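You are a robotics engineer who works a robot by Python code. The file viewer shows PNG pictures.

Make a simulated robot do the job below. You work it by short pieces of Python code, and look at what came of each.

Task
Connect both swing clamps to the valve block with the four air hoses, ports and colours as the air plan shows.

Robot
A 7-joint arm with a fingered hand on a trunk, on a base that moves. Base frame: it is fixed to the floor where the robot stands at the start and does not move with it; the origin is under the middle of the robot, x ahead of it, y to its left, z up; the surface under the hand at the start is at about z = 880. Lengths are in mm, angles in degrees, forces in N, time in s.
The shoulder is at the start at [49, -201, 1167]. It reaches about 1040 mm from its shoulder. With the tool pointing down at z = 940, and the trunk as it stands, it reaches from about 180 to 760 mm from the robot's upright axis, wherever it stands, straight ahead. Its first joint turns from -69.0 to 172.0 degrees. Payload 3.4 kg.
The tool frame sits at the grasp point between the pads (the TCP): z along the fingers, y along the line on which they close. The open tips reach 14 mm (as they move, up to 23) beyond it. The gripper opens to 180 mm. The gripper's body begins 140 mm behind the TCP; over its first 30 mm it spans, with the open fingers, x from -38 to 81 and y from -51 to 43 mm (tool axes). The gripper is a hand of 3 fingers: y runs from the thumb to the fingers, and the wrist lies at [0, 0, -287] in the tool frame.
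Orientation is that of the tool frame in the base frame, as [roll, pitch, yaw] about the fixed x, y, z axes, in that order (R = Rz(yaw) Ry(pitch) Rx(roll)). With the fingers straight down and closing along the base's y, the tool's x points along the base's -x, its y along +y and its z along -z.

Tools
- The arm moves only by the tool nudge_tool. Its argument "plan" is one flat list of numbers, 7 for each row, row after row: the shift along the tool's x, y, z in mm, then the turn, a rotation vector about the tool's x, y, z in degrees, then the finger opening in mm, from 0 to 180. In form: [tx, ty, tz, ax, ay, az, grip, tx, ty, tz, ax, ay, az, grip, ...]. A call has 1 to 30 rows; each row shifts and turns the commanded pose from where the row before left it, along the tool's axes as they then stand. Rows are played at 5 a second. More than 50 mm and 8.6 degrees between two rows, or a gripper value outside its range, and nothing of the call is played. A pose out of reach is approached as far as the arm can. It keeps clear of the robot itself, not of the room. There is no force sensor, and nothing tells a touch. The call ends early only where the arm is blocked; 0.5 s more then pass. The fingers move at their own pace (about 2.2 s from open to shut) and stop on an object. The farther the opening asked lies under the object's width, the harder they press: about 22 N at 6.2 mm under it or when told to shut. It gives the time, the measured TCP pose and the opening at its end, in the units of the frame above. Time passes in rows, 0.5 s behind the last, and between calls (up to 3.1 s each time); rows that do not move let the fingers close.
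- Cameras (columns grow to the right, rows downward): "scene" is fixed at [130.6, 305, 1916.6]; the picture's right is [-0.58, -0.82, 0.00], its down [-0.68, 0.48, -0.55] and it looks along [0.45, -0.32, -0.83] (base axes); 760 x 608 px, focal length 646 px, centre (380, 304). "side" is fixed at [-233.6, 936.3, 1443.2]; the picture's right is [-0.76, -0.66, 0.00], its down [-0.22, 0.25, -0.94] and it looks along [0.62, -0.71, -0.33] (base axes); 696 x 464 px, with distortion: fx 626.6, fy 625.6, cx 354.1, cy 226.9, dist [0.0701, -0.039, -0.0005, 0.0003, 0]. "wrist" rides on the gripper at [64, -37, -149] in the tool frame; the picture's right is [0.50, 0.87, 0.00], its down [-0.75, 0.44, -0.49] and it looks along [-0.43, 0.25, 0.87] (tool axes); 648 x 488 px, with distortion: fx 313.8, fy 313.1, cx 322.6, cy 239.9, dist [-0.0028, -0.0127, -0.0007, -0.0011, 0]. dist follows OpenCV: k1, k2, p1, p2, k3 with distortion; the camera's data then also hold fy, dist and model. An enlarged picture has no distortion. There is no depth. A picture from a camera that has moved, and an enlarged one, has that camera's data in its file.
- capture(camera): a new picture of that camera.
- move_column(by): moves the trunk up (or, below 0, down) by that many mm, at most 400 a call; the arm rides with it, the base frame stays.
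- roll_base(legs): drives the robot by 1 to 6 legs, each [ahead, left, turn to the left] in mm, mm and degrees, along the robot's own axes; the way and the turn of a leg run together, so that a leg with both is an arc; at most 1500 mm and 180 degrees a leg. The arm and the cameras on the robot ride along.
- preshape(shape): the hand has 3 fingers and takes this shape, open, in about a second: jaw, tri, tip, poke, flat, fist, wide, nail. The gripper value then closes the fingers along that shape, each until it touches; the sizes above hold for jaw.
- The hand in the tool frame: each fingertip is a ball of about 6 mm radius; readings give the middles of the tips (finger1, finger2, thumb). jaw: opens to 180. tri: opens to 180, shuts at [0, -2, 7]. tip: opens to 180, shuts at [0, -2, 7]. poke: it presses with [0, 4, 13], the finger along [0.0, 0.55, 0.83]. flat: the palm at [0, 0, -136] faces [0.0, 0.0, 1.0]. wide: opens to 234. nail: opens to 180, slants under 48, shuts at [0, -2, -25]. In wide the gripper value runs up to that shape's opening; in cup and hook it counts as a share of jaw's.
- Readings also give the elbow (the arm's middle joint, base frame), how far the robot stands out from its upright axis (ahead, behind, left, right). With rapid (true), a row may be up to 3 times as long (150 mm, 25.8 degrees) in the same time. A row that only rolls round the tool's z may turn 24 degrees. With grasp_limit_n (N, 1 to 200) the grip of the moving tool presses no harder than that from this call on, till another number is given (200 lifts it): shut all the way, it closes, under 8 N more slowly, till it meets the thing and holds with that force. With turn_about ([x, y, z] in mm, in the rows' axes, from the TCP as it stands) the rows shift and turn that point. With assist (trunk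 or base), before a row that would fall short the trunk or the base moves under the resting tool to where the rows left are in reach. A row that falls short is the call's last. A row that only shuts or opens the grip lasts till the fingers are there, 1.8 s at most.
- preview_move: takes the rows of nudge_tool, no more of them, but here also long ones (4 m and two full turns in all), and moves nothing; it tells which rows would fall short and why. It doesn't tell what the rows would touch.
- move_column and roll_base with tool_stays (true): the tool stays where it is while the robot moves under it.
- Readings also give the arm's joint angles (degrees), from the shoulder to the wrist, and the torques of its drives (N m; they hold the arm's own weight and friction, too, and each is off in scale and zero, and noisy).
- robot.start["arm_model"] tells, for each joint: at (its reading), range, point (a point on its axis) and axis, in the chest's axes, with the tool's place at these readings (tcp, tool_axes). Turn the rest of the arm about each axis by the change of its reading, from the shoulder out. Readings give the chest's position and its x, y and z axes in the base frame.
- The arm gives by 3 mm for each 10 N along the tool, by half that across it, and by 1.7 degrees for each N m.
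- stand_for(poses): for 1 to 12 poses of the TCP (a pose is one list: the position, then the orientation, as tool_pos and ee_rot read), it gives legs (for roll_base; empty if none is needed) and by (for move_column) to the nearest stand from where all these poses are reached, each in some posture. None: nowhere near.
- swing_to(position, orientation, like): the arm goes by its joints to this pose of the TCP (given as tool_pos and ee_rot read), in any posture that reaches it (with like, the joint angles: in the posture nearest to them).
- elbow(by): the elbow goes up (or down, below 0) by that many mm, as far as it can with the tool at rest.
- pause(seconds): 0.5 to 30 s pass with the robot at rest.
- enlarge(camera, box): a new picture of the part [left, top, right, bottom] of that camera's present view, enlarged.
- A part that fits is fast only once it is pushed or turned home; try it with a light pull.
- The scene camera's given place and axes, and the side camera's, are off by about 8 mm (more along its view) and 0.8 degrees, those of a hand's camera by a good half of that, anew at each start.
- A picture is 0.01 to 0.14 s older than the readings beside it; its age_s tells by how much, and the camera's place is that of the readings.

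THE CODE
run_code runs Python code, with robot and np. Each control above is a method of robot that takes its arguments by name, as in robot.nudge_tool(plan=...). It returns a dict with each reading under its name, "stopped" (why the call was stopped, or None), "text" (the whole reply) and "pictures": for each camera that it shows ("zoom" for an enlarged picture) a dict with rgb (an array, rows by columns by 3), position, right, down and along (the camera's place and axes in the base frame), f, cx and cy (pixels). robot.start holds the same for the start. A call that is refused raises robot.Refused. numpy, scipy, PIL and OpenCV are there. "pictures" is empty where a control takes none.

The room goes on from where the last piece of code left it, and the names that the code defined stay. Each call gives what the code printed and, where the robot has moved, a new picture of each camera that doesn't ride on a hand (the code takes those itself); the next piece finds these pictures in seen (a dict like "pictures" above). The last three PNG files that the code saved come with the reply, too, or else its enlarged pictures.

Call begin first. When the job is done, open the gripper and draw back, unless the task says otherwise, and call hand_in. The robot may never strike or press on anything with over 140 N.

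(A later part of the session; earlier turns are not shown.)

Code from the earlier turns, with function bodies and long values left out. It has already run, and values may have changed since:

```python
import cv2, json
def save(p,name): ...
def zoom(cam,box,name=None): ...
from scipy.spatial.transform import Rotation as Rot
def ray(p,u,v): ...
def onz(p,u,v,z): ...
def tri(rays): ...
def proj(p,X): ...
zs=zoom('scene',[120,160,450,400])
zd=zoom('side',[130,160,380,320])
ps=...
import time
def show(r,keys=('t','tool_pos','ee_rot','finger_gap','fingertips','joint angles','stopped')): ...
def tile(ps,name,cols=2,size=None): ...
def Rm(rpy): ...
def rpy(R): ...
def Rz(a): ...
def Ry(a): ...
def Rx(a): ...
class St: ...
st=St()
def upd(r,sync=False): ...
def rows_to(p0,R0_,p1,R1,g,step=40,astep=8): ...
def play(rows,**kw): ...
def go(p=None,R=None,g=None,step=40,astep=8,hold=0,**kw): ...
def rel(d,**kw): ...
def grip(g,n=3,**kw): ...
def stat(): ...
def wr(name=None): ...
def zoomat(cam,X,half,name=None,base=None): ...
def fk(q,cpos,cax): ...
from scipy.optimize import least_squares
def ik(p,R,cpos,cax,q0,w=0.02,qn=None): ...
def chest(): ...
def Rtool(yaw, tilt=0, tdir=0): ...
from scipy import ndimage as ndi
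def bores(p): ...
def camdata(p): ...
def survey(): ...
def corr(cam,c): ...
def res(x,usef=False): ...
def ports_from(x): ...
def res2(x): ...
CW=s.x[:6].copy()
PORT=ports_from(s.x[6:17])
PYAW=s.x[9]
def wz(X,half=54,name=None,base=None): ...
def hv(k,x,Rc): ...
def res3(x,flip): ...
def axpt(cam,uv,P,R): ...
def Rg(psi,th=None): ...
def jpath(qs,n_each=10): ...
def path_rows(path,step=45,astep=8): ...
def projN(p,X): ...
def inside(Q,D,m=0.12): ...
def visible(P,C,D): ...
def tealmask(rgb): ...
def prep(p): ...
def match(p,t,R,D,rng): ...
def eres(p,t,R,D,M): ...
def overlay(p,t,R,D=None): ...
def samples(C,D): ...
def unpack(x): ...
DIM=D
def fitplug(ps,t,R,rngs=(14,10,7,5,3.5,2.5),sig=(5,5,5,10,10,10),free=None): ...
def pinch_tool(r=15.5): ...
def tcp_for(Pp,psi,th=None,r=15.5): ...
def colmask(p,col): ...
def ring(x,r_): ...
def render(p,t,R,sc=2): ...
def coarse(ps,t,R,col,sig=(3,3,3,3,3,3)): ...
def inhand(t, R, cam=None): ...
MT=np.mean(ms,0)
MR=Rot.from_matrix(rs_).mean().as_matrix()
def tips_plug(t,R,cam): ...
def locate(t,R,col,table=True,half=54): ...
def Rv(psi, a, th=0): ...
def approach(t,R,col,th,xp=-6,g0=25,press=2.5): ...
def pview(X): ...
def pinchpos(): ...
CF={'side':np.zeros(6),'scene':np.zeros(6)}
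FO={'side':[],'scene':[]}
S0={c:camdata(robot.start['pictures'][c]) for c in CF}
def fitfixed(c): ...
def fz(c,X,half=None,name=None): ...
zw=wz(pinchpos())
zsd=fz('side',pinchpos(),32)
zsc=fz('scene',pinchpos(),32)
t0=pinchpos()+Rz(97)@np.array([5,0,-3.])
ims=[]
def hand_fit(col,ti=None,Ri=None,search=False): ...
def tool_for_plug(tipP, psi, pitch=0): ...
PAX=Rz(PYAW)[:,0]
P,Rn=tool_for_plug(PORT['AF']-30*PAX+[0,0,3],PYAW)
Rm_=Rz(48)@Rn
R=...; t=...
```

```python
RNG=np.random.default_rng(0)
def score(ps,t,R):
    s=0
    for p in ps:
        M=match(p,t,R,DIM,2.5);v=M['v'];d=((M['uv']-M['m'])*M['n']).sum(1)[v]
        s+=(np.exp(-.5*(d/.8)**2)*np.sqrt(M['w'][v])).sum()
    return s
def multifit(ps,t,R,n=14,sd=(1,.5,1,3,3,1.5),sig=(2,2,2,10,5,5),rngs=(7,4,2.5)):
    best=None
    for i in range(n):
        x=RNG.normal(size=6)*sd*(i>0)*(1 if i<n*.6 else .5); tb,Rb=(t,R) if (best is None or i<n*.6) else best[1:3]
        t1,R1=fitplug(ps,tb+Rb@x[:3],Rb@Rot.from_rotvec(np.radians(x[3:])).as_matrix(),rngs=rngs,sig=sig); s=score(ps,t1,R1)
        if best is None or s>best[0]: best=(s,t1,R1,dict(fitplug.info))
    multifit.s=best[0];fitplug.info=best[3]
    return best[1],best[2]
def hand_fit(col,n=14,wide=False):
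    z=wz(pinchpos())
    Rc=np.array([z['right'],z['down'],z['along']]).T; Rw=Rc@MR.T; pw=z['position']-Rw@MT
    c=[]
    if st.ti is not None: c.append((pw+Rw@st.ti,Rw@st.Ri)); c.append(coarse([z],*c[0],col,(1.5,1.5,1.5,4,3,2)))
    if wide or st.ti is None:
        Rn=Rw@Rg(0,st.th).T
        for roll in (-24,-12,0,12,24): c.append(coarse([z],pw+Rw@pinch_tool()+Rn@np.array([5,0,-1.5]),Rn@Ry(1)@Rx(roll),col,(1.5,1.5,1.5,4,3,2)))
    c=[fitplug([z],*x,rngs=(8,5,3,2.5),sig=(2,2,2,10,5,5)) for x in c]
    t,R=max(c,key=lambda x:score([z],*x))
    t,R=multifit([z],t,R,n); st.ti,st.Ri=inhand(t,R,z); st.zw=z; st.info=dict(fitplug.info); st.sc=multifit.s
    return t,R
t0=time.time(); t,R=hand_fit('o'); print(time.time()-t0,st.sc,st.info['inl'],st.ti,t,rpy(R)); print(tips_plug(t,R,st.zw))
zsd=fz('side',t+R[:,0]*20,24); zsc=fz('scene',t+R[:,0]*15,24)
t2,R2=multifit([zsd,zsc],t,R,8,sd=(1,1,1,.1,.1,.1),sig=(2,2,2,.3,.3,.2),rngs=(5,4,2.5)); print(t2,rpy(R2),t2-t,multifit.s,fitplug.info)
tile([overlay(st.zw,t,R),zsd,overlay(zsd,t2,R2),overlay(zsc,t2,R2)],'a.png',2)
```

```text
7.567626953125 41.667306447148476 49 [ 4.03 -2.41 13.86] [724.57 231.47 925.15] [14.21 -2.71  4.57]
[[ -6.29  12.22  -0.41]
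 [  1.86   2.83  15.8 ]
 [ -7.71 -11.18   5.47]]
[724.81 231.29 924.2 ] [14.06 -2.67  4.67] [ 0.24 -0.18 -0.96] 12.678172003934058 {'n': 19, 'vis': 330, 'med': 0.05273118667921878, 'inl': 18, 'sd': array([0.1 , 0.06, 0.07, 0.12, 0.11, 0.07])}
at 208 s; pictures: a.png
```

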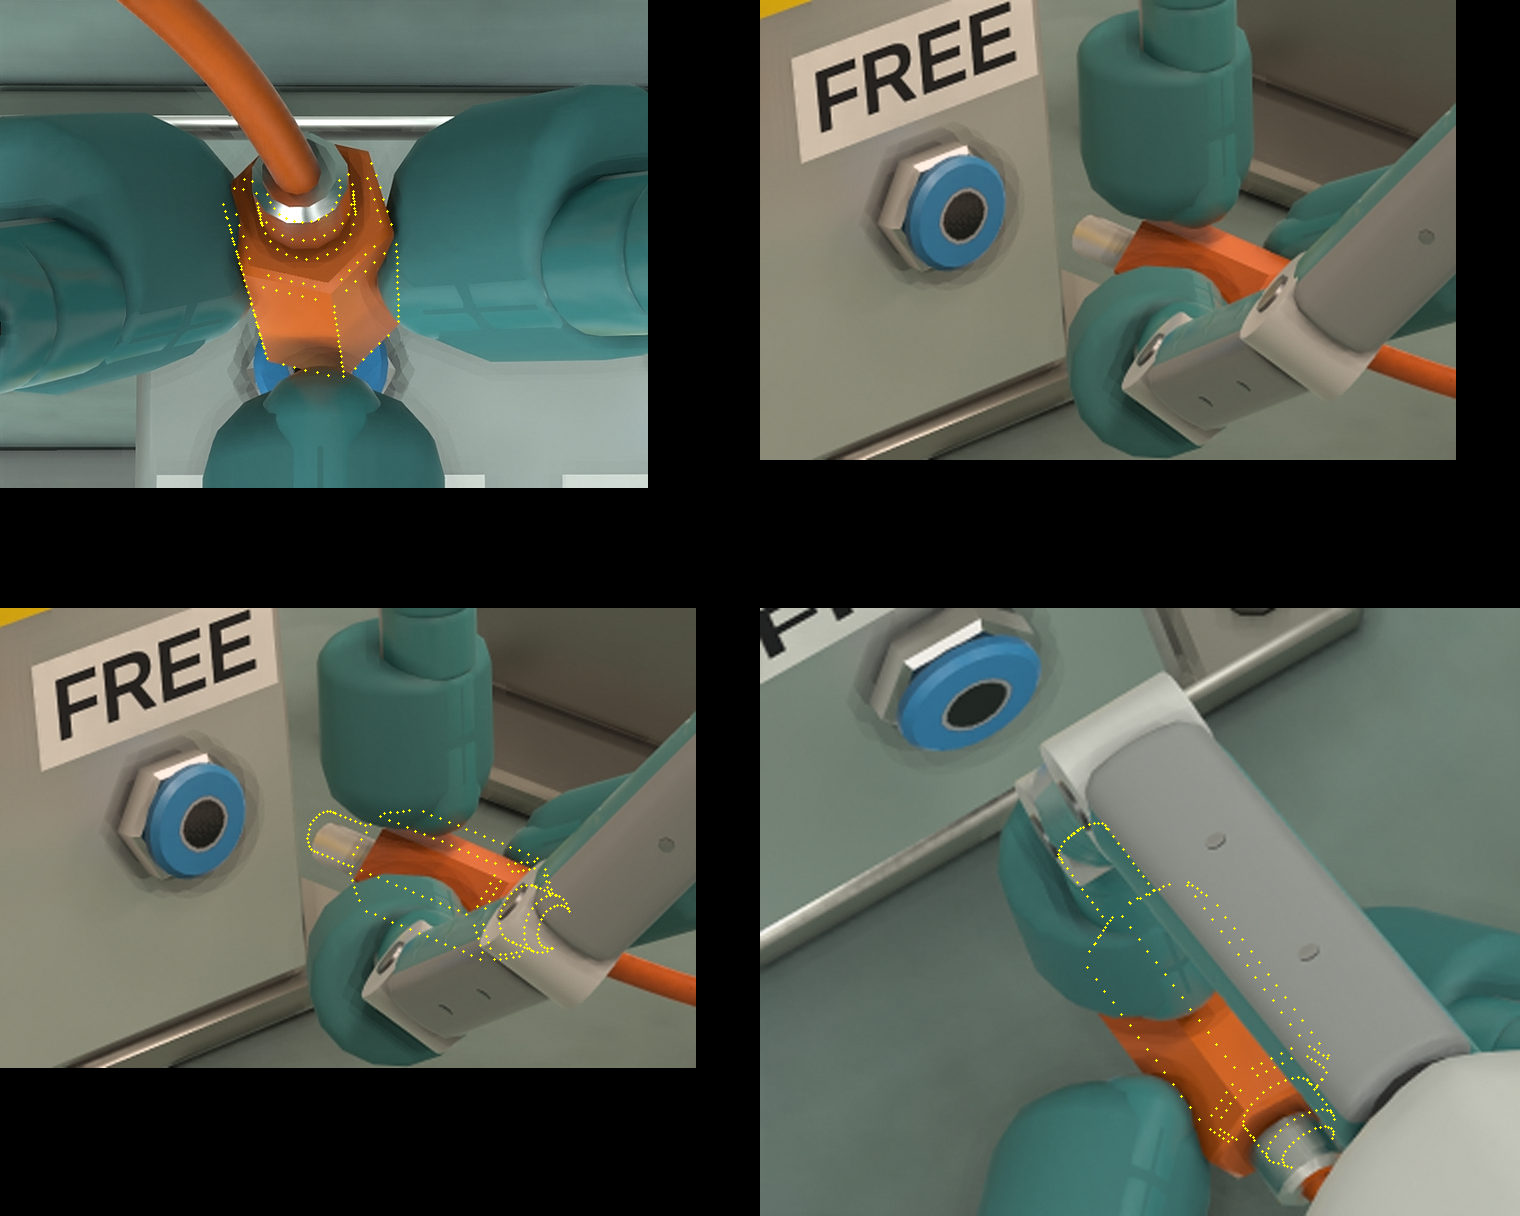

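```python
z=st.zw; dray=(t-z['position']);dray/=np.linalg.norm(dray)
res_=[]
for dd in (-8,-6,-4,-2,0):
    for dz in (-1.5,-.7,0):
        for dp in (-2,0,2):
            t1,R1=fitplug([z],t+dd*dray+[0,0,dz],R@Ry(dp),rngs=(7,4,2.5),sig=(3,2,2,10,5,5)); res_.append((score([z],t1,R1),t1,R1))
res_.sort(key=lambda x:-x[0])
for s_,t1,R1 in res_[:6]: print(round(s_,1),t1,rpy(R1))
_,t1,R1=res_[0]
big=lambda im:cv2.resize(im[90:420,170:470],None,fx=2,fy=2,interpolation=cv2.INTER_CUBIC)
tile([big(overlay(z,t1,R1)),big((z['rgb']*np.where(z['occ'],.5,1)[...,None]).astype(np.uint8)),overlay(zsd,t1,R1),overlay(zsc,t1,R1)],'a.png',2)
```

```text
62.3 [723.92 231.32 924.93] [13.83 -4.63  5.4 ]
61.7 [724.16 231.31 924.86] [13.75 -4.73  5.41]
61.0 [724.23 231.32 924.85] [13.79 -4.76  5.41]
60.9 [724.1  231.32 924.89] [13.8  -4.67  5.4 ]
60.0 [724.46 231.4  925.09] [13.87 -5.9   5.7 ]
59.7 [724.36 231.32 924.83] [13.75 -4.67  5.38]
at 208 s; pictures: a.png
```

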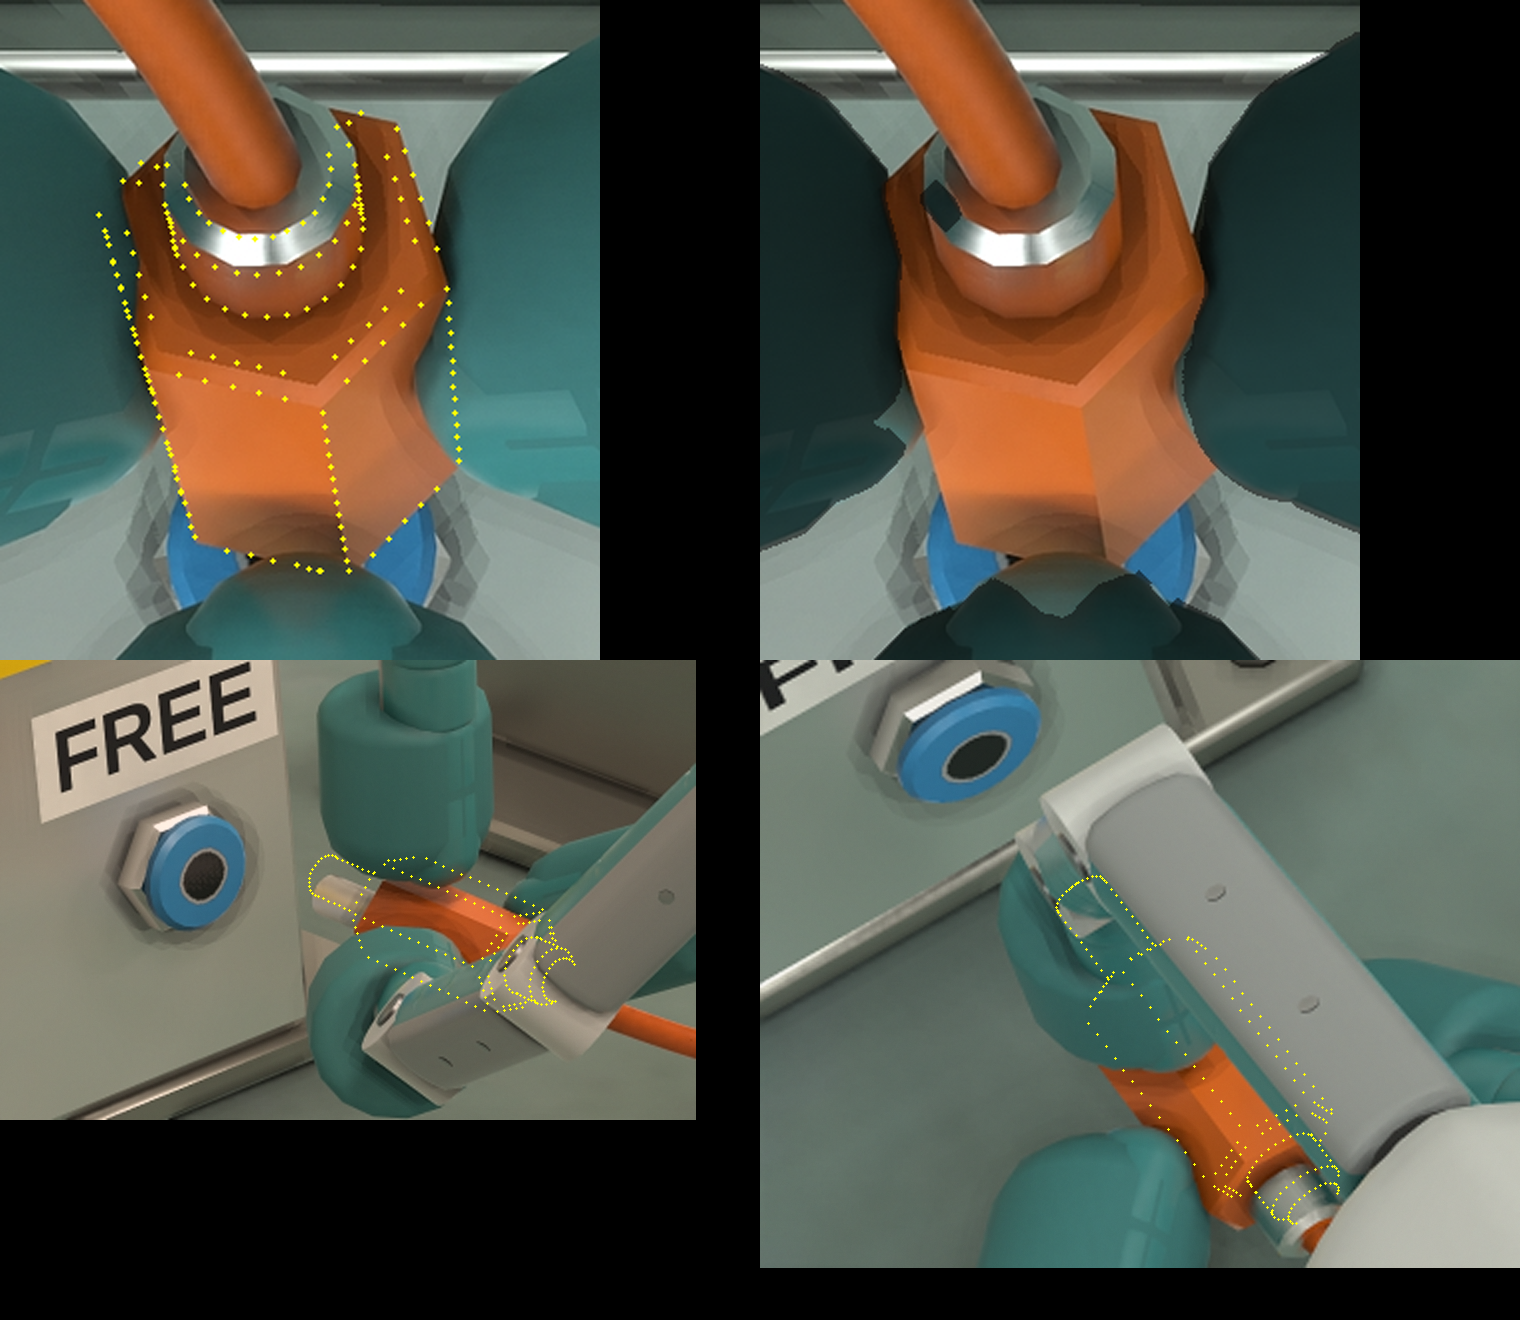

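```python
def shift2d(p,t,R,col,mm=7):
    prep(p);C=R.T@(p['position']-t);P,T,K=samples(C,DIM);v=visible(P,C,DIM)&np.isin(K,(0,1,3,4,6))
    uv=projN(p,t+P[v]@R.T);tv=projN(p,t+(P[v]+T[v]*.1)@R.T)-uv;tv/=np.linalg.norm(tv,axis=1)[:,None]+1e-9;n=np.c_[-tv[:,1],tv[:,0]]
    gx=cv2.Sobel(p['sm'],cv2.CV_32F,1,0)/8;gy=cv2.Sobel(p['sm'],cv2.CV_32F,0,1)/8
    sc=p['f']/np.linalg.norm(t-p['position']);N=int(mm*sc);H,W_=gx.shape[:2]
    pad=lambda a:np.pad(a,[(N+300,N+300),(N+300,N+300)]+[(0,0)]*(a.ndim-2))
    gx,gy,oc=pad(gx),pad(gy),pad(p['occ']);S_=np.zeros((2*N+1,2*N+1))
    for (u,w_),nn in zip(np.round(uv).astype(int)+300,n):
        sl=(slice(w_,w_+2*N+1),slice(u,u+2*N+1))
        a=np.linalg.norm(gx[sl]*nn[0]+gy[sl]*nn[1],axis=2);b=np.linalg.norm(-gx[sl]*nn[1]+gy[sl]*nn[0],axis=2)
        S_+=np.clip((a-2*b)/4,0,1)*~oc[sl]
    im=(render(p,t,R,1)==1).astype(np.float32);m=colmask(p,col).astype(np.float32)
    cov=cv2.matchTemplate(np.pad(m,N),im,cv2.TM_CCORR)
    S2=S_*(cov/cov.max())**3
    i,j=np.unravel_index(S2.argmax(),S2.shape)
    return np.array([j-N,i-N],float),S_[i,j]
def ring_pts(k,r_=8.4,dx=0.9,n=48):
    a=np.linspace(0,2*np.pi,n,endpoint=False);Rp=Rz(PYAW)
    return PORT[k]+np.c_[np.full(n,dx),r_*np.cos(a),r_*np.sin(a)]@Rp.T
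def dots(im,p,X,c=(255,0,255)):
    for u in projN(p,X): cv2.circle(im,(int(round(u[0])),int(round(u[1]))),1,c,-1)
    return im
def fixed_fit(t,R,col,cams=('side','scene'),mm=7):
    zs_=[fz(c,t+R[:,0]*(16 if c=='side' else 5),24) for c in cams];rays=[];q=[]
    for z in zs_:
        d,s_=shift2d(z,t,R,col,mm);rays.append(ray(z,*(proj(z,t)+d)));q.append(round(s_,1))
    t2,rs=tri(rays)
    t3,R3=fitplug(zs_,t2,R,rngs=(3,2.5,2),sig=(.5,.5,.5,.5,.5,.5))
    print('fixed: q',q,'ray miss',rs,'shift',t2-t,'refine',t3-t2,'inl',fitplug.info['inl'])
    return t3,R3,zs_
def relport(k,t,R):
    Rp=Rz(PYAW);return Rp.T@(t+R[:,0]*26.7-PORT[k]),rpy(Rp.T@R)
t,R=t1,R1; st.ti,st.Ri=inhand(t,R,st.zw)
t3,R3,zs_=fixed_fit(t,R,'o'); print(relport('AF',t3,R3))
zc=dict(st.zw);zc['position']=zc['position']+(t3-t)
tile([dots(overlay(st.zw,t,R),zc,ring_pts('AF')),dots(overlay(zs_[0],t3,R3),zs_[0],ring_pts('AF')),dots(overlay(zs_[1],t3,R3),zs_[1],ring_pts('AF'))],'a.png',2)
```

```text
fixed: q [np.float64(60.4), np.float64(52.0)] ray miss [0.04 0.04] shift [-2.6   1.75 -1.45] refine [-0.02 -0.11  0.04] inl 72
(array([-29.33,   1.13,   5.84]), array([13.86, -4.17,  3.5 ]))
at 208 s; pictures: a.png
```

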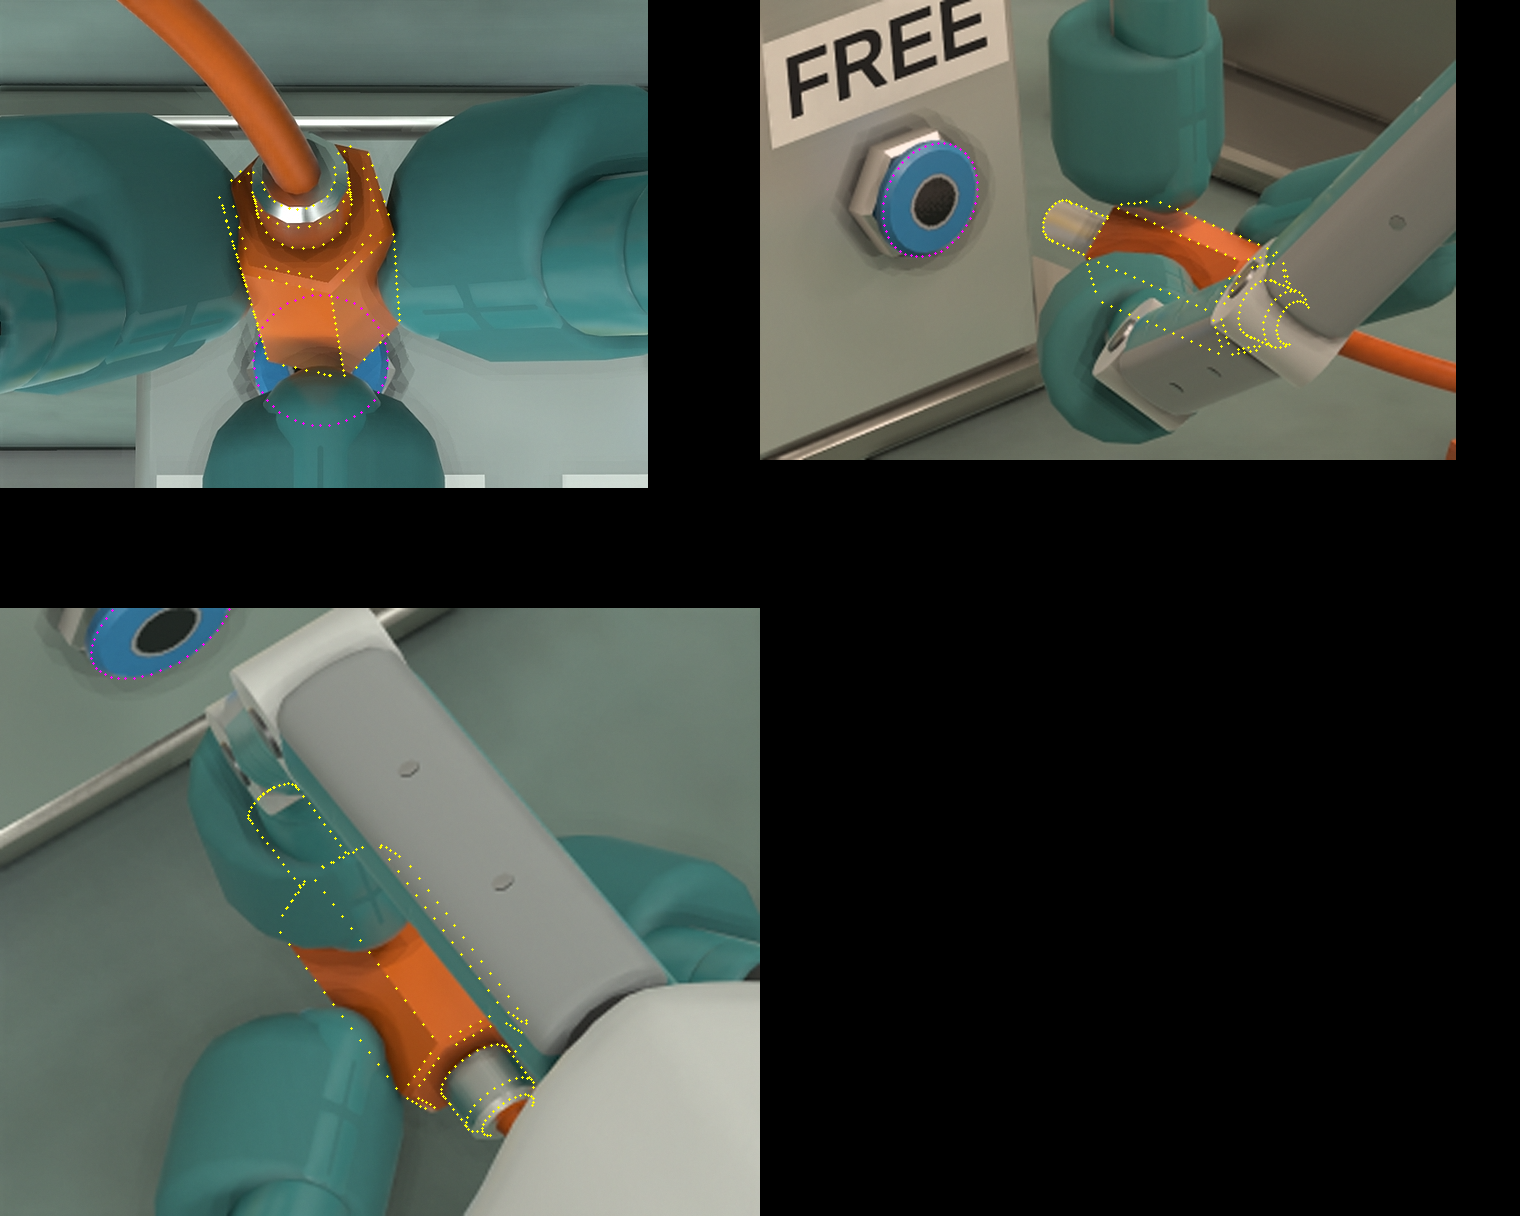

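```python
def measure(k,col,n=10,cams=('side','scene'),mm=6):
    t,R=hand_fit(col,n); sc=st.sc
    if sc<50:
        z=st.zw;dray=(t-z['position']);dray/=np.linalg.norm(dray);rs=[(sc,t,R)]
        for dd in (-4,0,3):
            for dz in (-1,0,1):
                for dp in (-3,0,3):
                    t1,R1=fitplug([z],t+dd*dray+[0,0,dz],R@Ry(dp),rngs=(7,4,2.5),sig=(3,2,2,10,5,5)); rs.append((score([z],t1,R1),t1,R1))
        sc,t,R=max(rs,key=lambda x:x[0]); st.ti,st.Ri=inhand(t,R,z)
    t3,R3,zs_=fixed_fit(t+st.off,R,col,cams,mm); st.off=t3-t
    e,a=relport(k,t3,R3); print(k,'score',round(sc,1),'in hand',st.ti,'tip',e,'rpy',a,'gap',st.r['finger_gap'])
    zc=dict(st.zw);zc['position']=zc['position']+(t3-t)
    st.ims=[dots(overlay(st.zw,t,R),zc,ring_pts(k))]+[dots(overlay(z,t3,R3),z,ring_pts(k)) for z in zs_]
    st.m=(t3,R3); st.zs=zs_
    return e,a
def correct(k,x,rot=True,dy=0,dz=0,step=6,hold=3):
    t,R=st.m; tip=t+R[:,0]*26.7; want=PORT[k]+Rz(PYAW)@np.array([x,dy,dz]); dR=np.eye(3)
    if rot:
        v=np.cross(R[:,0],PAX); dR=Rot.from_rotvec(v).as_matrix()
    lever=st.R@(st.ti+st.Ri@np.array([26.7,0,0]))
    go(st.cp+(want-tip)-(dR@lever-lever),dR@st.cR,step=step,astep=2,hold=hold)
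st.off=t3-t; st.m=(t3,R3)
correct('AF',-12); e,a=measure('AF','o')
correct('AF',-4); e,a=measure('AF','o')
tile(st.ims,'a.png',2)
```

```text
fixed: q [np.float64(56.4), np.float64(14.2)] ray miss [2.85 2.85] shift [ 3.46 -0.54  0.79] refine [-0.02  0.03 -0.07] inl 9
AF score 64.2 in hand [ 4.36 -2.74 13.79] tip [-9.76  2.15 -0.23] rpy [13.47 -0.93  0.3 ] gap 16.6
fixed: q [np.float64(63.8), np.float64(16.1)] ray miss [4.11 4.11] shift [ 4.22 -1.77 -0.61] refine [-0.12 -0.02  0.18] inl 14
AF score 52.0 in hand [ 4.33 -2.74 13.81] tip [ 1.14 -2.46 -1.79] rpy [13.67 -0.19  0.39] gap 16.6
at 210 s; pictures: scene, side, a.png
```

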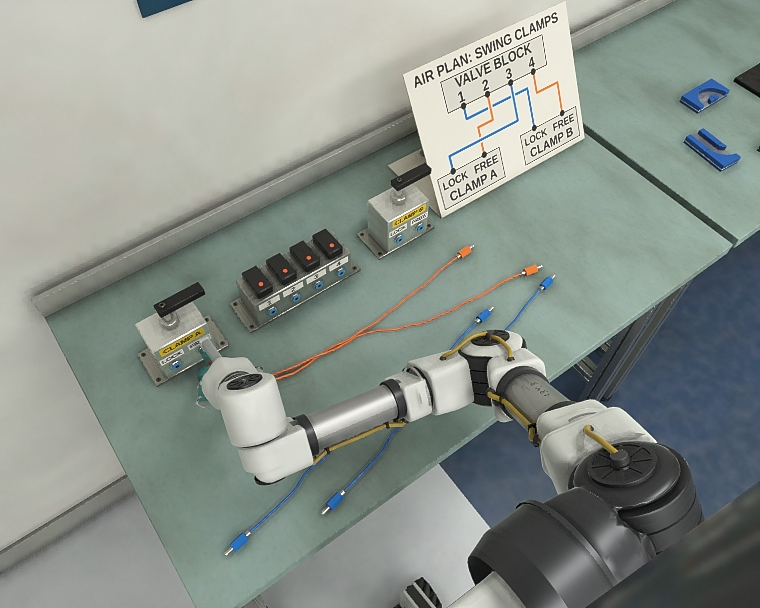

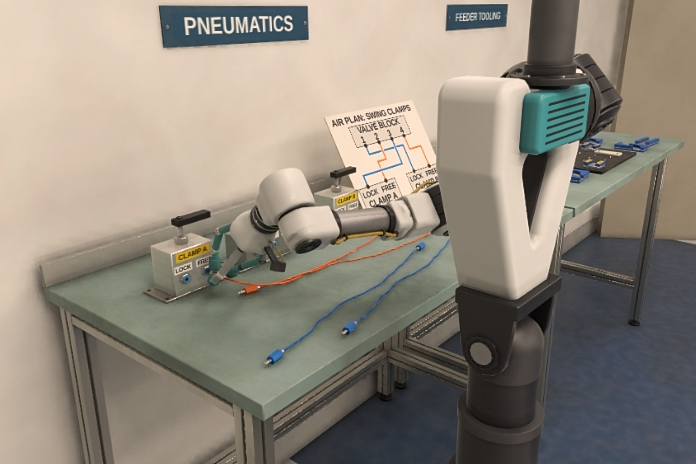

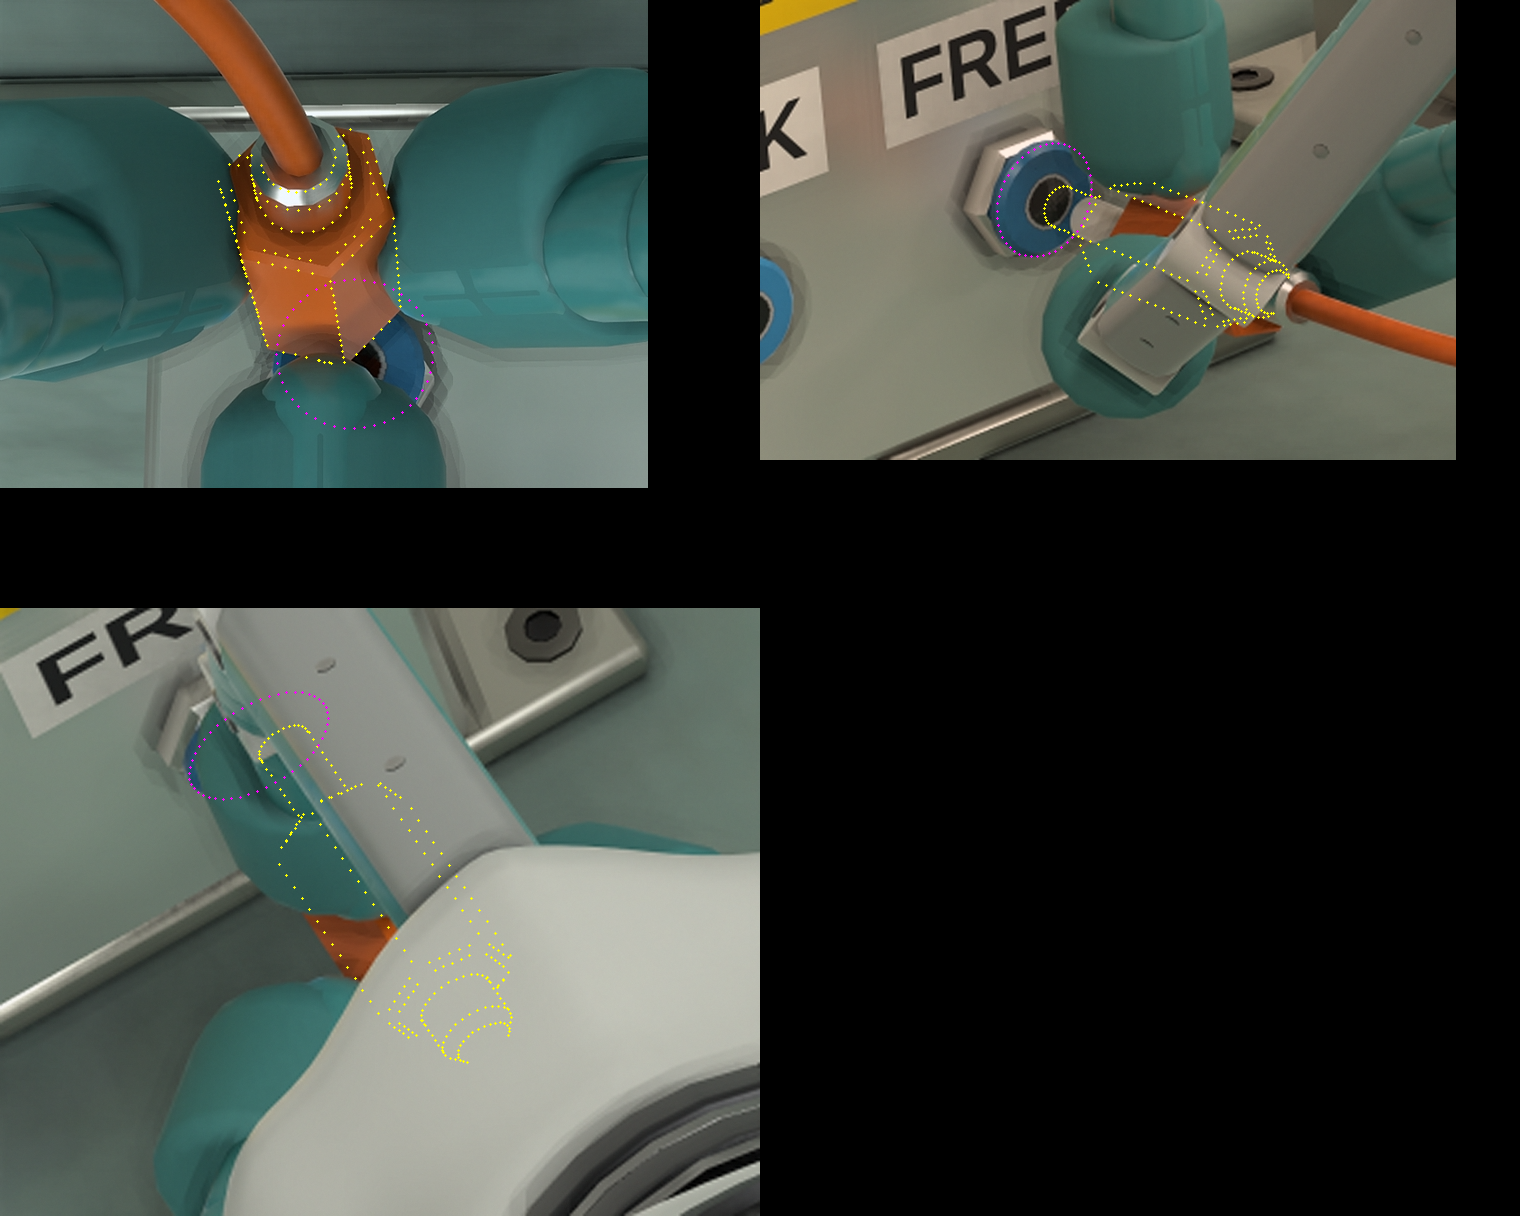

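```python
def ring_edges(z,k,pos_off,col):
    im=cv2.GaussianBlur(z['rgb'],(0,0),.8).astype(float);r_,g_,b_=im[...,0],im[...,1],im[...,2]
    m=(b_>1.22*g_)&(b_>1.7*r_)&(b_>45)
    grey=(np.abs(b_-g_)<.14*g_)&(r_>.72*g_)&(r_<1.25*g_)
    zc=dict(z);zc['position']=z['position']+pos_off
    c=projN(zc,PORT[k][None])[0];sc=z['f']/np.linalg.norm(PORT[k]-zc['position'])
    e=m&~ndi.binary_erosion(m)&ndi.binary_dilation(grey,iterations=3)
    bad=ndi.binary_dilation(prep(z)['occ'],iterations=2)
    if 'plugmask' in z: bad|=ndi.binary_dilation(z['plugmask'],iterations=5)
    yy,xx=np.nonzero(e&~bad);d=np.hypot(xx-c[0],yy-c[1])/sc;ok=(d>6.0)&(d<11.5)
    return np.c_[xx,yy][ok].astype(float)
def wrist_bores(k,off):
    w=corr(wr(),CW);out=[]
    for kk,X in PORT.items():
        if kk==k or np.linalg.norm(X-PORT[k])>260: continue
        u,v=proj(w,X-off)
        if not(12<u<636 and 12<v<476): continue
        z=wz(X-off,54,base=w);uv=proj(z,X-off);dist=np.linalg.norm(X-z['position'])
        b=[x for x in bores(z) if np.hypot(x[0]-uv[0],x[1]-uv[1])<z['f']*5/dist]
        if len(b)==1: out.append((kk,camdata(z),np.array(b[0][:2])))
    return out
def wristfit(col,n=10):
    t,R=hand_fit(col,n); sc=st.sc
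    if sc<55:
        z=st.zw;dray=(t-z['position']);dray/=np.linalg.norm(dray);rs=[(sc,t,R)]
        for dd in (-3,0,3):
            for dz in (-1,0,1):
                for dp in (-3,0,3):
                    t1,R1=fitplug([z],t+dd*dray+[0,0,dz],R@Ry(dp),rngs=(7,4,2.5),sig=(3,2,2,10,5,5)); rs.append((score([z],t1,R1),t1,R1))
        sc,t,R=max(rs,key=lambda x:x[0]); st.ti,st.Ri=inhand(t,R,z)
    st.sc=sc
    return t,R
def measure(k,col,side=True,mm=5):
    t,R=wristfit(col); z=st.zw; z['plugmask']=render(z,t,R,1)==1
    wb=wrist_bores(k,st.off); dray=(t-z['position']);dray/=np.linalg.norm(dray)
    def move(cam,x):
        dR=Rot.from_rotvec(np.radians(x[3:6])).as_matrix();o=dict(cam)
        o['position']=t+x[:3]+dR@(cam['position']-t)
        for kk in('right','down','along'): o[kk]=dR@cam[kk]
        return o
    x=np.r_[st.off,0,0,0,0,8.45];su=None;zsd=fz('side',t+st.off+R[:,0]*14,24);sq=0
    for it in range(3):
        E=ring_edges(z,k,x[:3],col)
        if it==1 and side:
            tt=t+x[:3]+x[6]*dray;d,sq=shift2d(zsd,tt,R,col,mm);su=proj(zsd,tt)+d
        def f(x):
            o=[(x[:3]-st.off)/4,x[3:6]/.3,[x[6]/1.0,(x[7]-8.45)/.1]]
            for kk,cam,uv in wb:
                cm=move(cam,x);o.append((proj(cm,PORT[kk])-uv)*np.linalg.norm(PORT[kk]-cm['position'])/cam['f']/.2)
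            if su is not None: o.append((proj(zsd,t+x[:3]+x[6]*dray)-su)*np.linalg.norm(t-zsd['position'])/zsd['f']/.2)
            if len(E):
                cm=move(z,x);d=((E[:,:1]-cm['cx'])*cm['right']+(E[:,1:]-cm['cy'])*cm['down'])/cm['f']+cm['along']
                c=PORT[k]+1.5*PAX;s_=((c-cm['position'])@PAX)/(d@PAX)
                rr=np.linalg.norm(cm['position']+d*s_[:,None]-c,axis=1)-x[7]
                o.append(np.tanh(rr/.5)*.5/.1/np.sqrt(max(1,len(E)/6)) if it>0 else rr/.3/np.sqrt(max(1,len(E)/6)))
            return np.concatenate(o)
        so=least_squares(f,x);x=so.x
    t3=t+x[:3]+x[6]*dray;R3=Rot.from_rotvec(np.radians(x[3:6])).as_matrix()@R;st.off=x[:3].copy()
    e,a=relport(k,t3,R3); nres=8+2*len(wb)+(2 if su is not None else 0)
    print(k,'score',round(st.sc),'hand',st.ti,'| tip',e,'rpy',a,'| gap',st.r['finger_gap'],'off',x[:3],'rot',x[3:6],'eps',round(x[6],2),'bores',[b[0] for b in wb],'ring',len(E),'side',round(sq),'res',np.abs(so.fun[8:nres]).max().round(1) if nres>8 else None)
    st.ims=[dots(overlay(z,t,R),move(z,x),ring_pts(k)),dots(overlay(zsd,t3,R3),zsd,ring_pts(k))]
    st.m=(t3,R3);st.zsd=zsd;st.e=e;st.a=a
    return e,a
st.off=np.array([-2.6,1.7,-1.4])
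measure('AF','o'); tile(st.ims,'a.png',2)
```

```text
AF score 57 hand [ 4.61 -2.92 13.38] | tip [-5.78 -1.44 -0.97] rpy [13.55 -0.75  0.39] | gap 16.6 off [-1.9   0.16 -0.47] rot [-0.02  0.14 -0.07] eps 0.44 bores ['2'] ring 110 side 59 res 0.5
at 210 s; pictures: a.png
```

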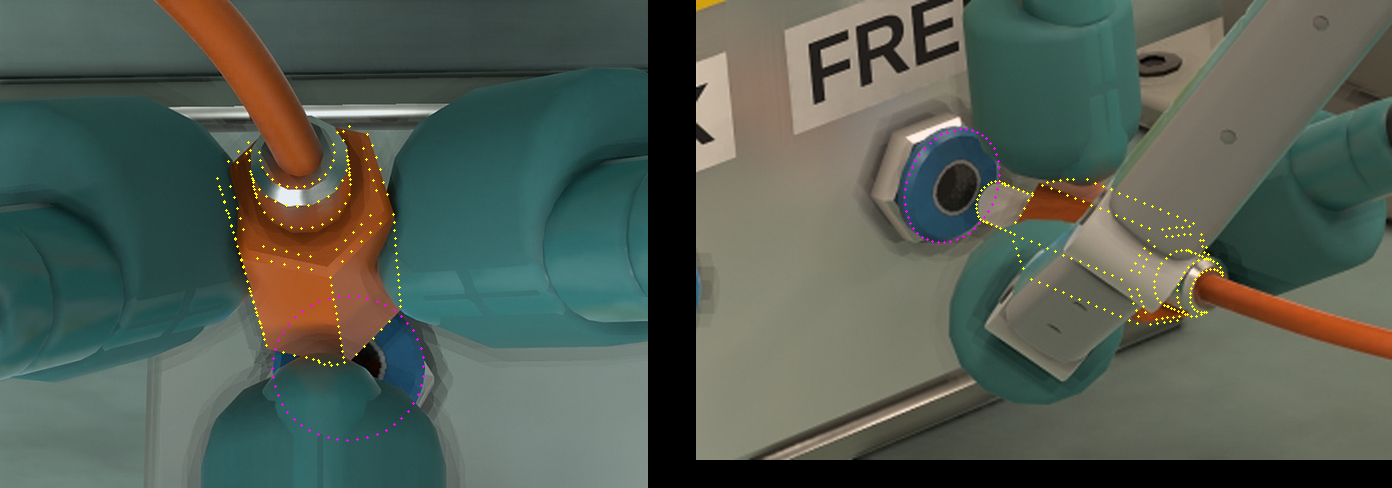

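```python
for it in range(4):
    correct('AF',-2.5,rot=False,hold=4); e,a=measure('AF','o'); print(st.p-st.cp)
    if np.hypot(e[1],e[2])<.45: break
tile(st.ims,'a.png',2)
```

```text
code44:15: RuntimeWarning: invalid value encountered in divide
  S2=S_*(cov/cov.max())**3
AF score 9 hand [ 5.24 -3.19 12.15] | tip [ 3.77 -1.31  4.87] rpy [ 3.95 -4.35 -0.63] | gap 16.2 off [4.45 0.37 3.  ] rot [ 1.16  0.41 -1.39] eps 2.36 bores ['2'] ring 124 side 16 res 1.8
[ 2.24 -0.34 -0.93]
AF score 15 hand [ 5.21 -3.2  14.5 ] | tip [10.76  0.76  2.91] rpy [-3.74 -5.14  2.34] | gap 16.2 off [17.33  0.38  4.11] rot [-0.    0.08  0.  ] eps 0.36 bores [] ring 125 side 16 res 0.7
[ 3.65 -0.65  1.75]
AF score 12 hand [ 5.   -2.21 16.31] | tip [-0.45  4.54 -3.56] rpy [  0.57 -10.39   0.2 ] | gap 16.2 off [17.23  3.49  0.5 ] rot [-0.    0.06  0.03] eps -0.1 bores [] ring 47 side 13 res 0.2
[3.68 0.32 1.16]
AF score 12 hand [ 5.58 -2.11 14.48] | tip [ 9.35  1.01 -1.82] rpy [ 7.12 -5.61  0.59] | gap 16.2 off [30.11  5.24  0.55] rot [ 0.01 -0.01 -0.03] eps 0.68 bores [] ring 105 side 7 res 0.2
[ 2.58 -0.67  0.3 ]
at 216 s; pictures: scene, side, a.png
```

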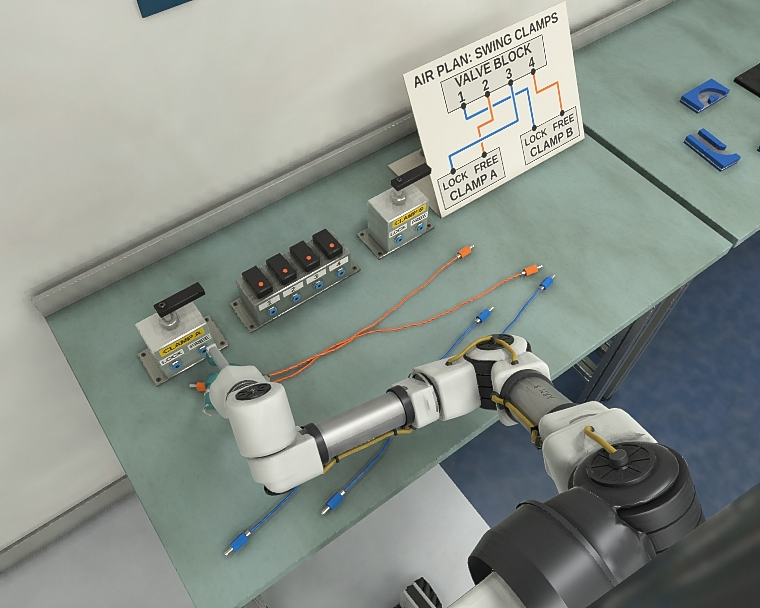

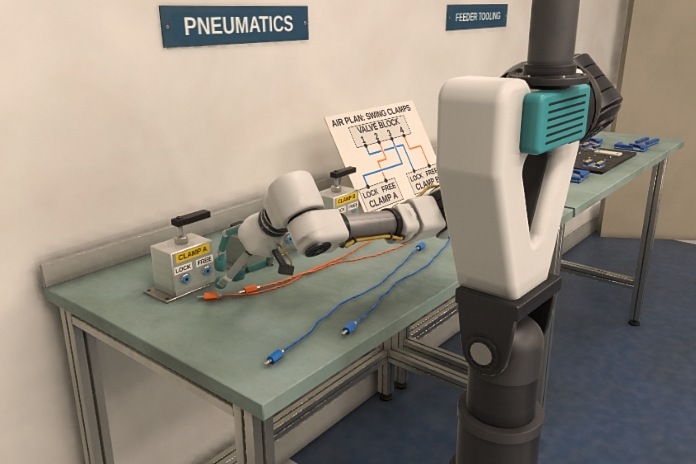

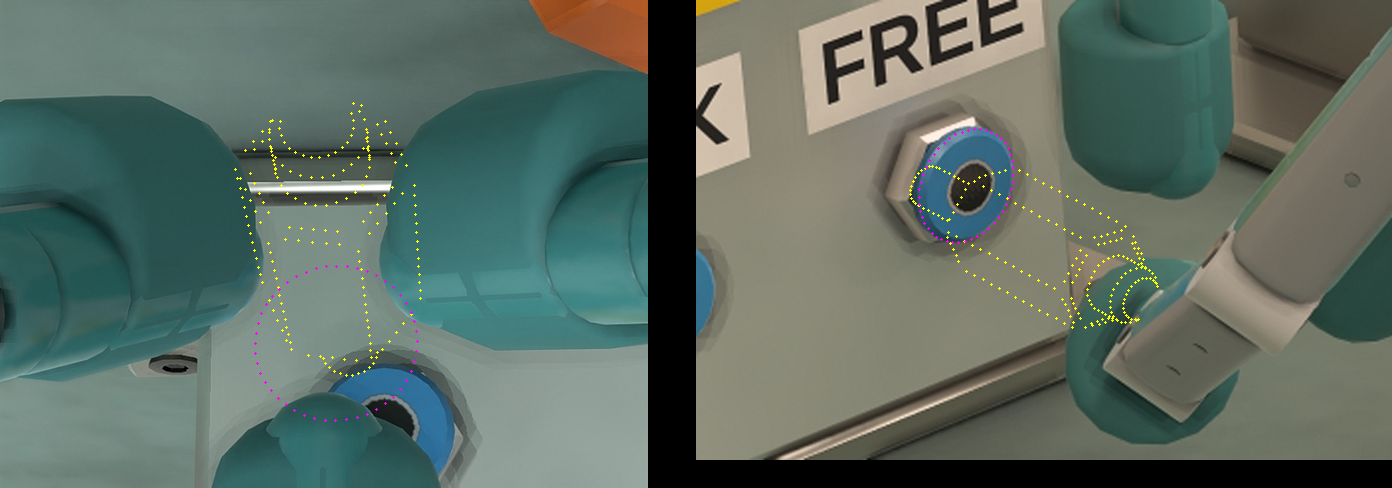

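```python
stat()
go(st.cp+[-50,0,50],g=30); go([660,200,1000],Rg(60,45),hold=2); stat()
tile([wr(),fz('scene',[720,230,890]),fz('side',[720,230,890])],'a.png',2)
```

```text
t 215.8 p [721.7 229.4 929.1] rpy [152.5  39.  140. ] err [ 2.58 -0.67  0.3 ] [-0.15 -0.23  0.66] gap 16.2 tips [[11.9, 6.6, 6.6], [-11.8, 6.4, 7.9], [0.4, -14.6, 6.6]] q [46.2, 21.6, -79.1, 114.7, 2.8, -93.8, 19.9]
t 219.2 p [ 663.8  200.1 1000.8] rpy [ 153.4   37.7 -158.9] err [3.8 0.1 0.8] [0.   0.07 0.35] gap 29.2 tips [[17.7, 11.2, 7.1], [-18.5, 11.0, 6.5], [-0.3, -22.4, 8.4]] q [59.8, 53.7, -74.2, 130.5, 57.9, -50.8, -42.9]
at 219 s; pictures: scene, side, a.png
```

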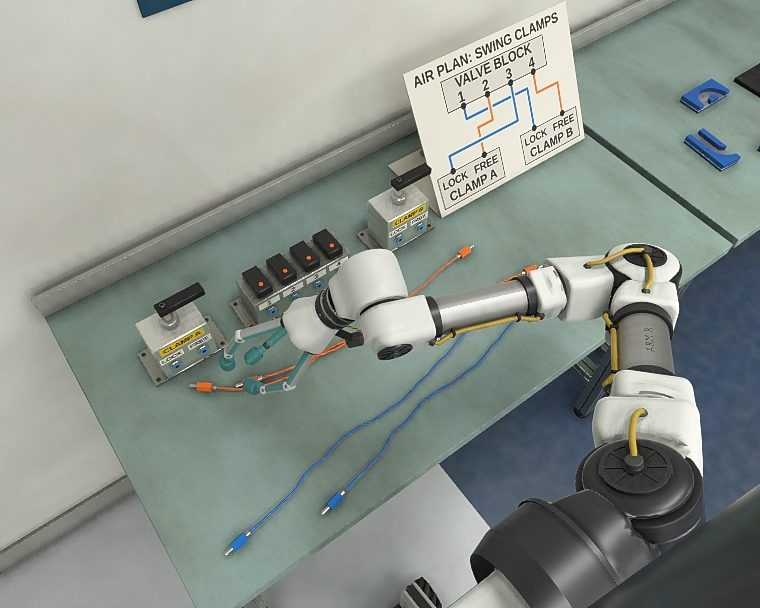

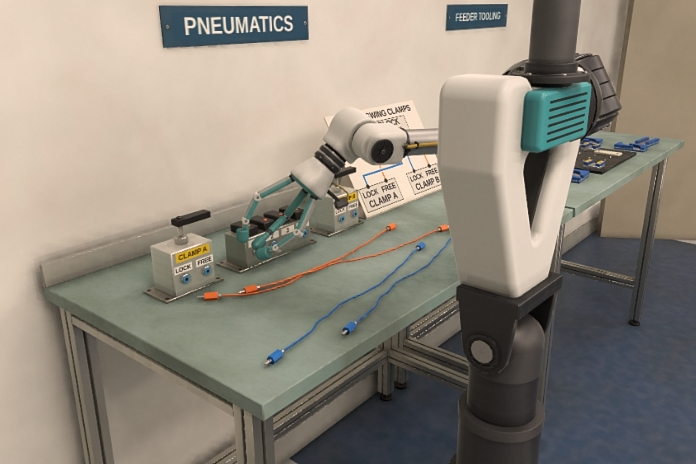

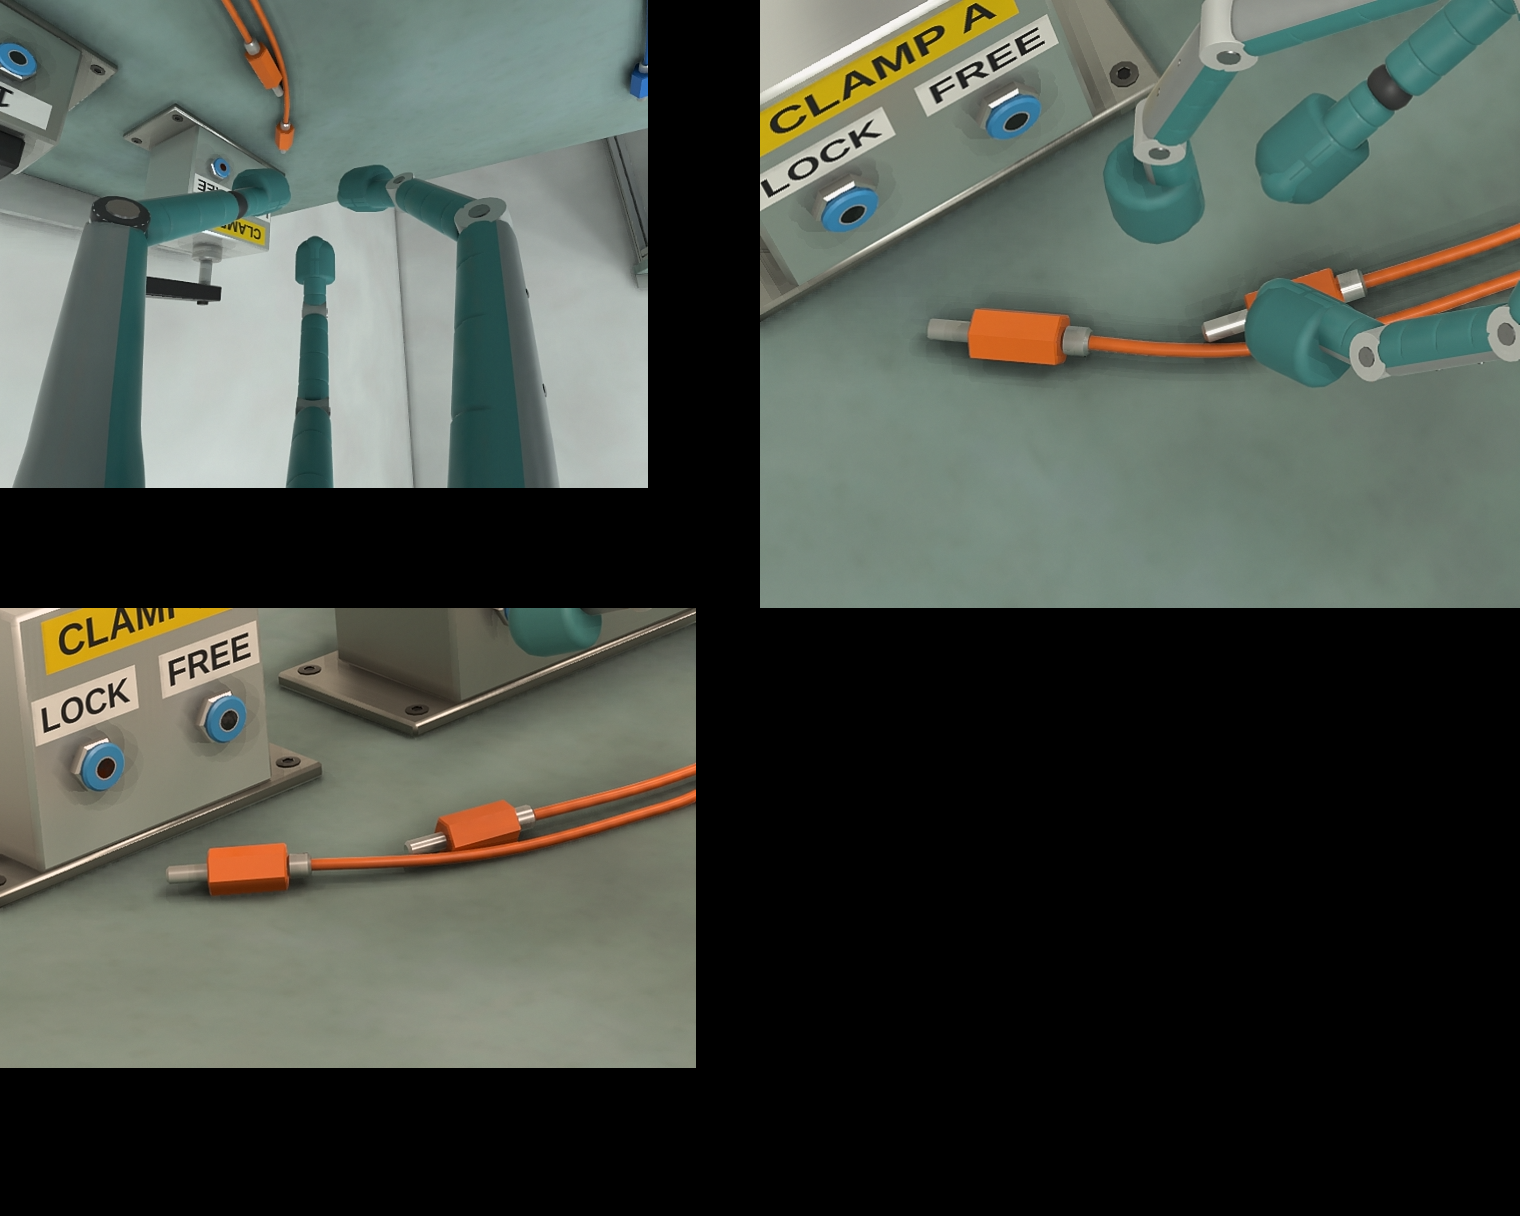

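```python
def scene_plug(X,col,cam='scene'):
    # rough pose of a lying plug near X from a fixed camera; returns centre and axis heading (mod 180)
    z=fz(cam,np.array([X[0],X[1],887.]),40);m=ndi.binary_opening(colmask(z,col),structure=np.ones((3,3)),iterations=int(z['f']/1150*2.6))
    lab,n=ndi.label(m);c=proj(z,[X[0],X[1],887.]);best=None
    for i in range(1,n+1):
        yy,xx=np.nonzero(lab==i);d=np.hypot(xx.mean()-c[0],yy.mean()-c[1])
        if len(xx)>1500 and(best is None or d<best[0]): best=(d,xx,yy)
    _,xx,yy=best;P=np.array([onz(z,u,v,887.) for u,v in zip(xx[::15],yy[::15])])
    w_,V=np.linalg.eigh(np.cov(P[:,:2].T));return P.mean(0),np.degrees(np.arctan2(V[1,1],V[0,1])),z
def find(X,psi0,col,cam='scene'):
    c,a,z=scene_plug(X,col,cam);a=a+180*round((psi0-a)/180)
    best=None
    for da in (-15,0,15):
        t,R=coarse([z],c,Rz(a+da),col,(2,2,.01,.01,.01,5))
        t,R=fitplug([z],t,R,rngs=(5,3,2.5),sig=(3,3,.01,.01,.01,5));s_=score([z],t,R)
        if best is None or s_>best[0]: best=(s_,t,R)
    st.fim=overlay(z,*best[1:]);print('found',best[1],rpy(best[2])[2].round(1),round(best[0]))
    return best[1],Rz(rpy(best[2])[2])
t,R=find([735,258],55,'o')
st.th=56
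t,R,Pt=approach(t,R,'o',56,xp=-6,g0=24,press=1.5)
tile([st.fim]+pview(pinchpos())+[wr()],'a.png',2)
```

```text
found [732.67 263.46 887.  ] 50.6 87
mid [-6.28 -1.15 11.82] 89
mid [-6.14 -0.32  6.37] 52
down [-0.13 -2.58  0.96] [732.54 262.56 887.37] [ 0.1  -2.34 50.86] 55
[[ -7.38  15.7    0.77]
 [  8.76   0.34  23.46]
 [ -8.65 -16.06   0.87]]
at 224 s; pictures: scene, side, a.png
```

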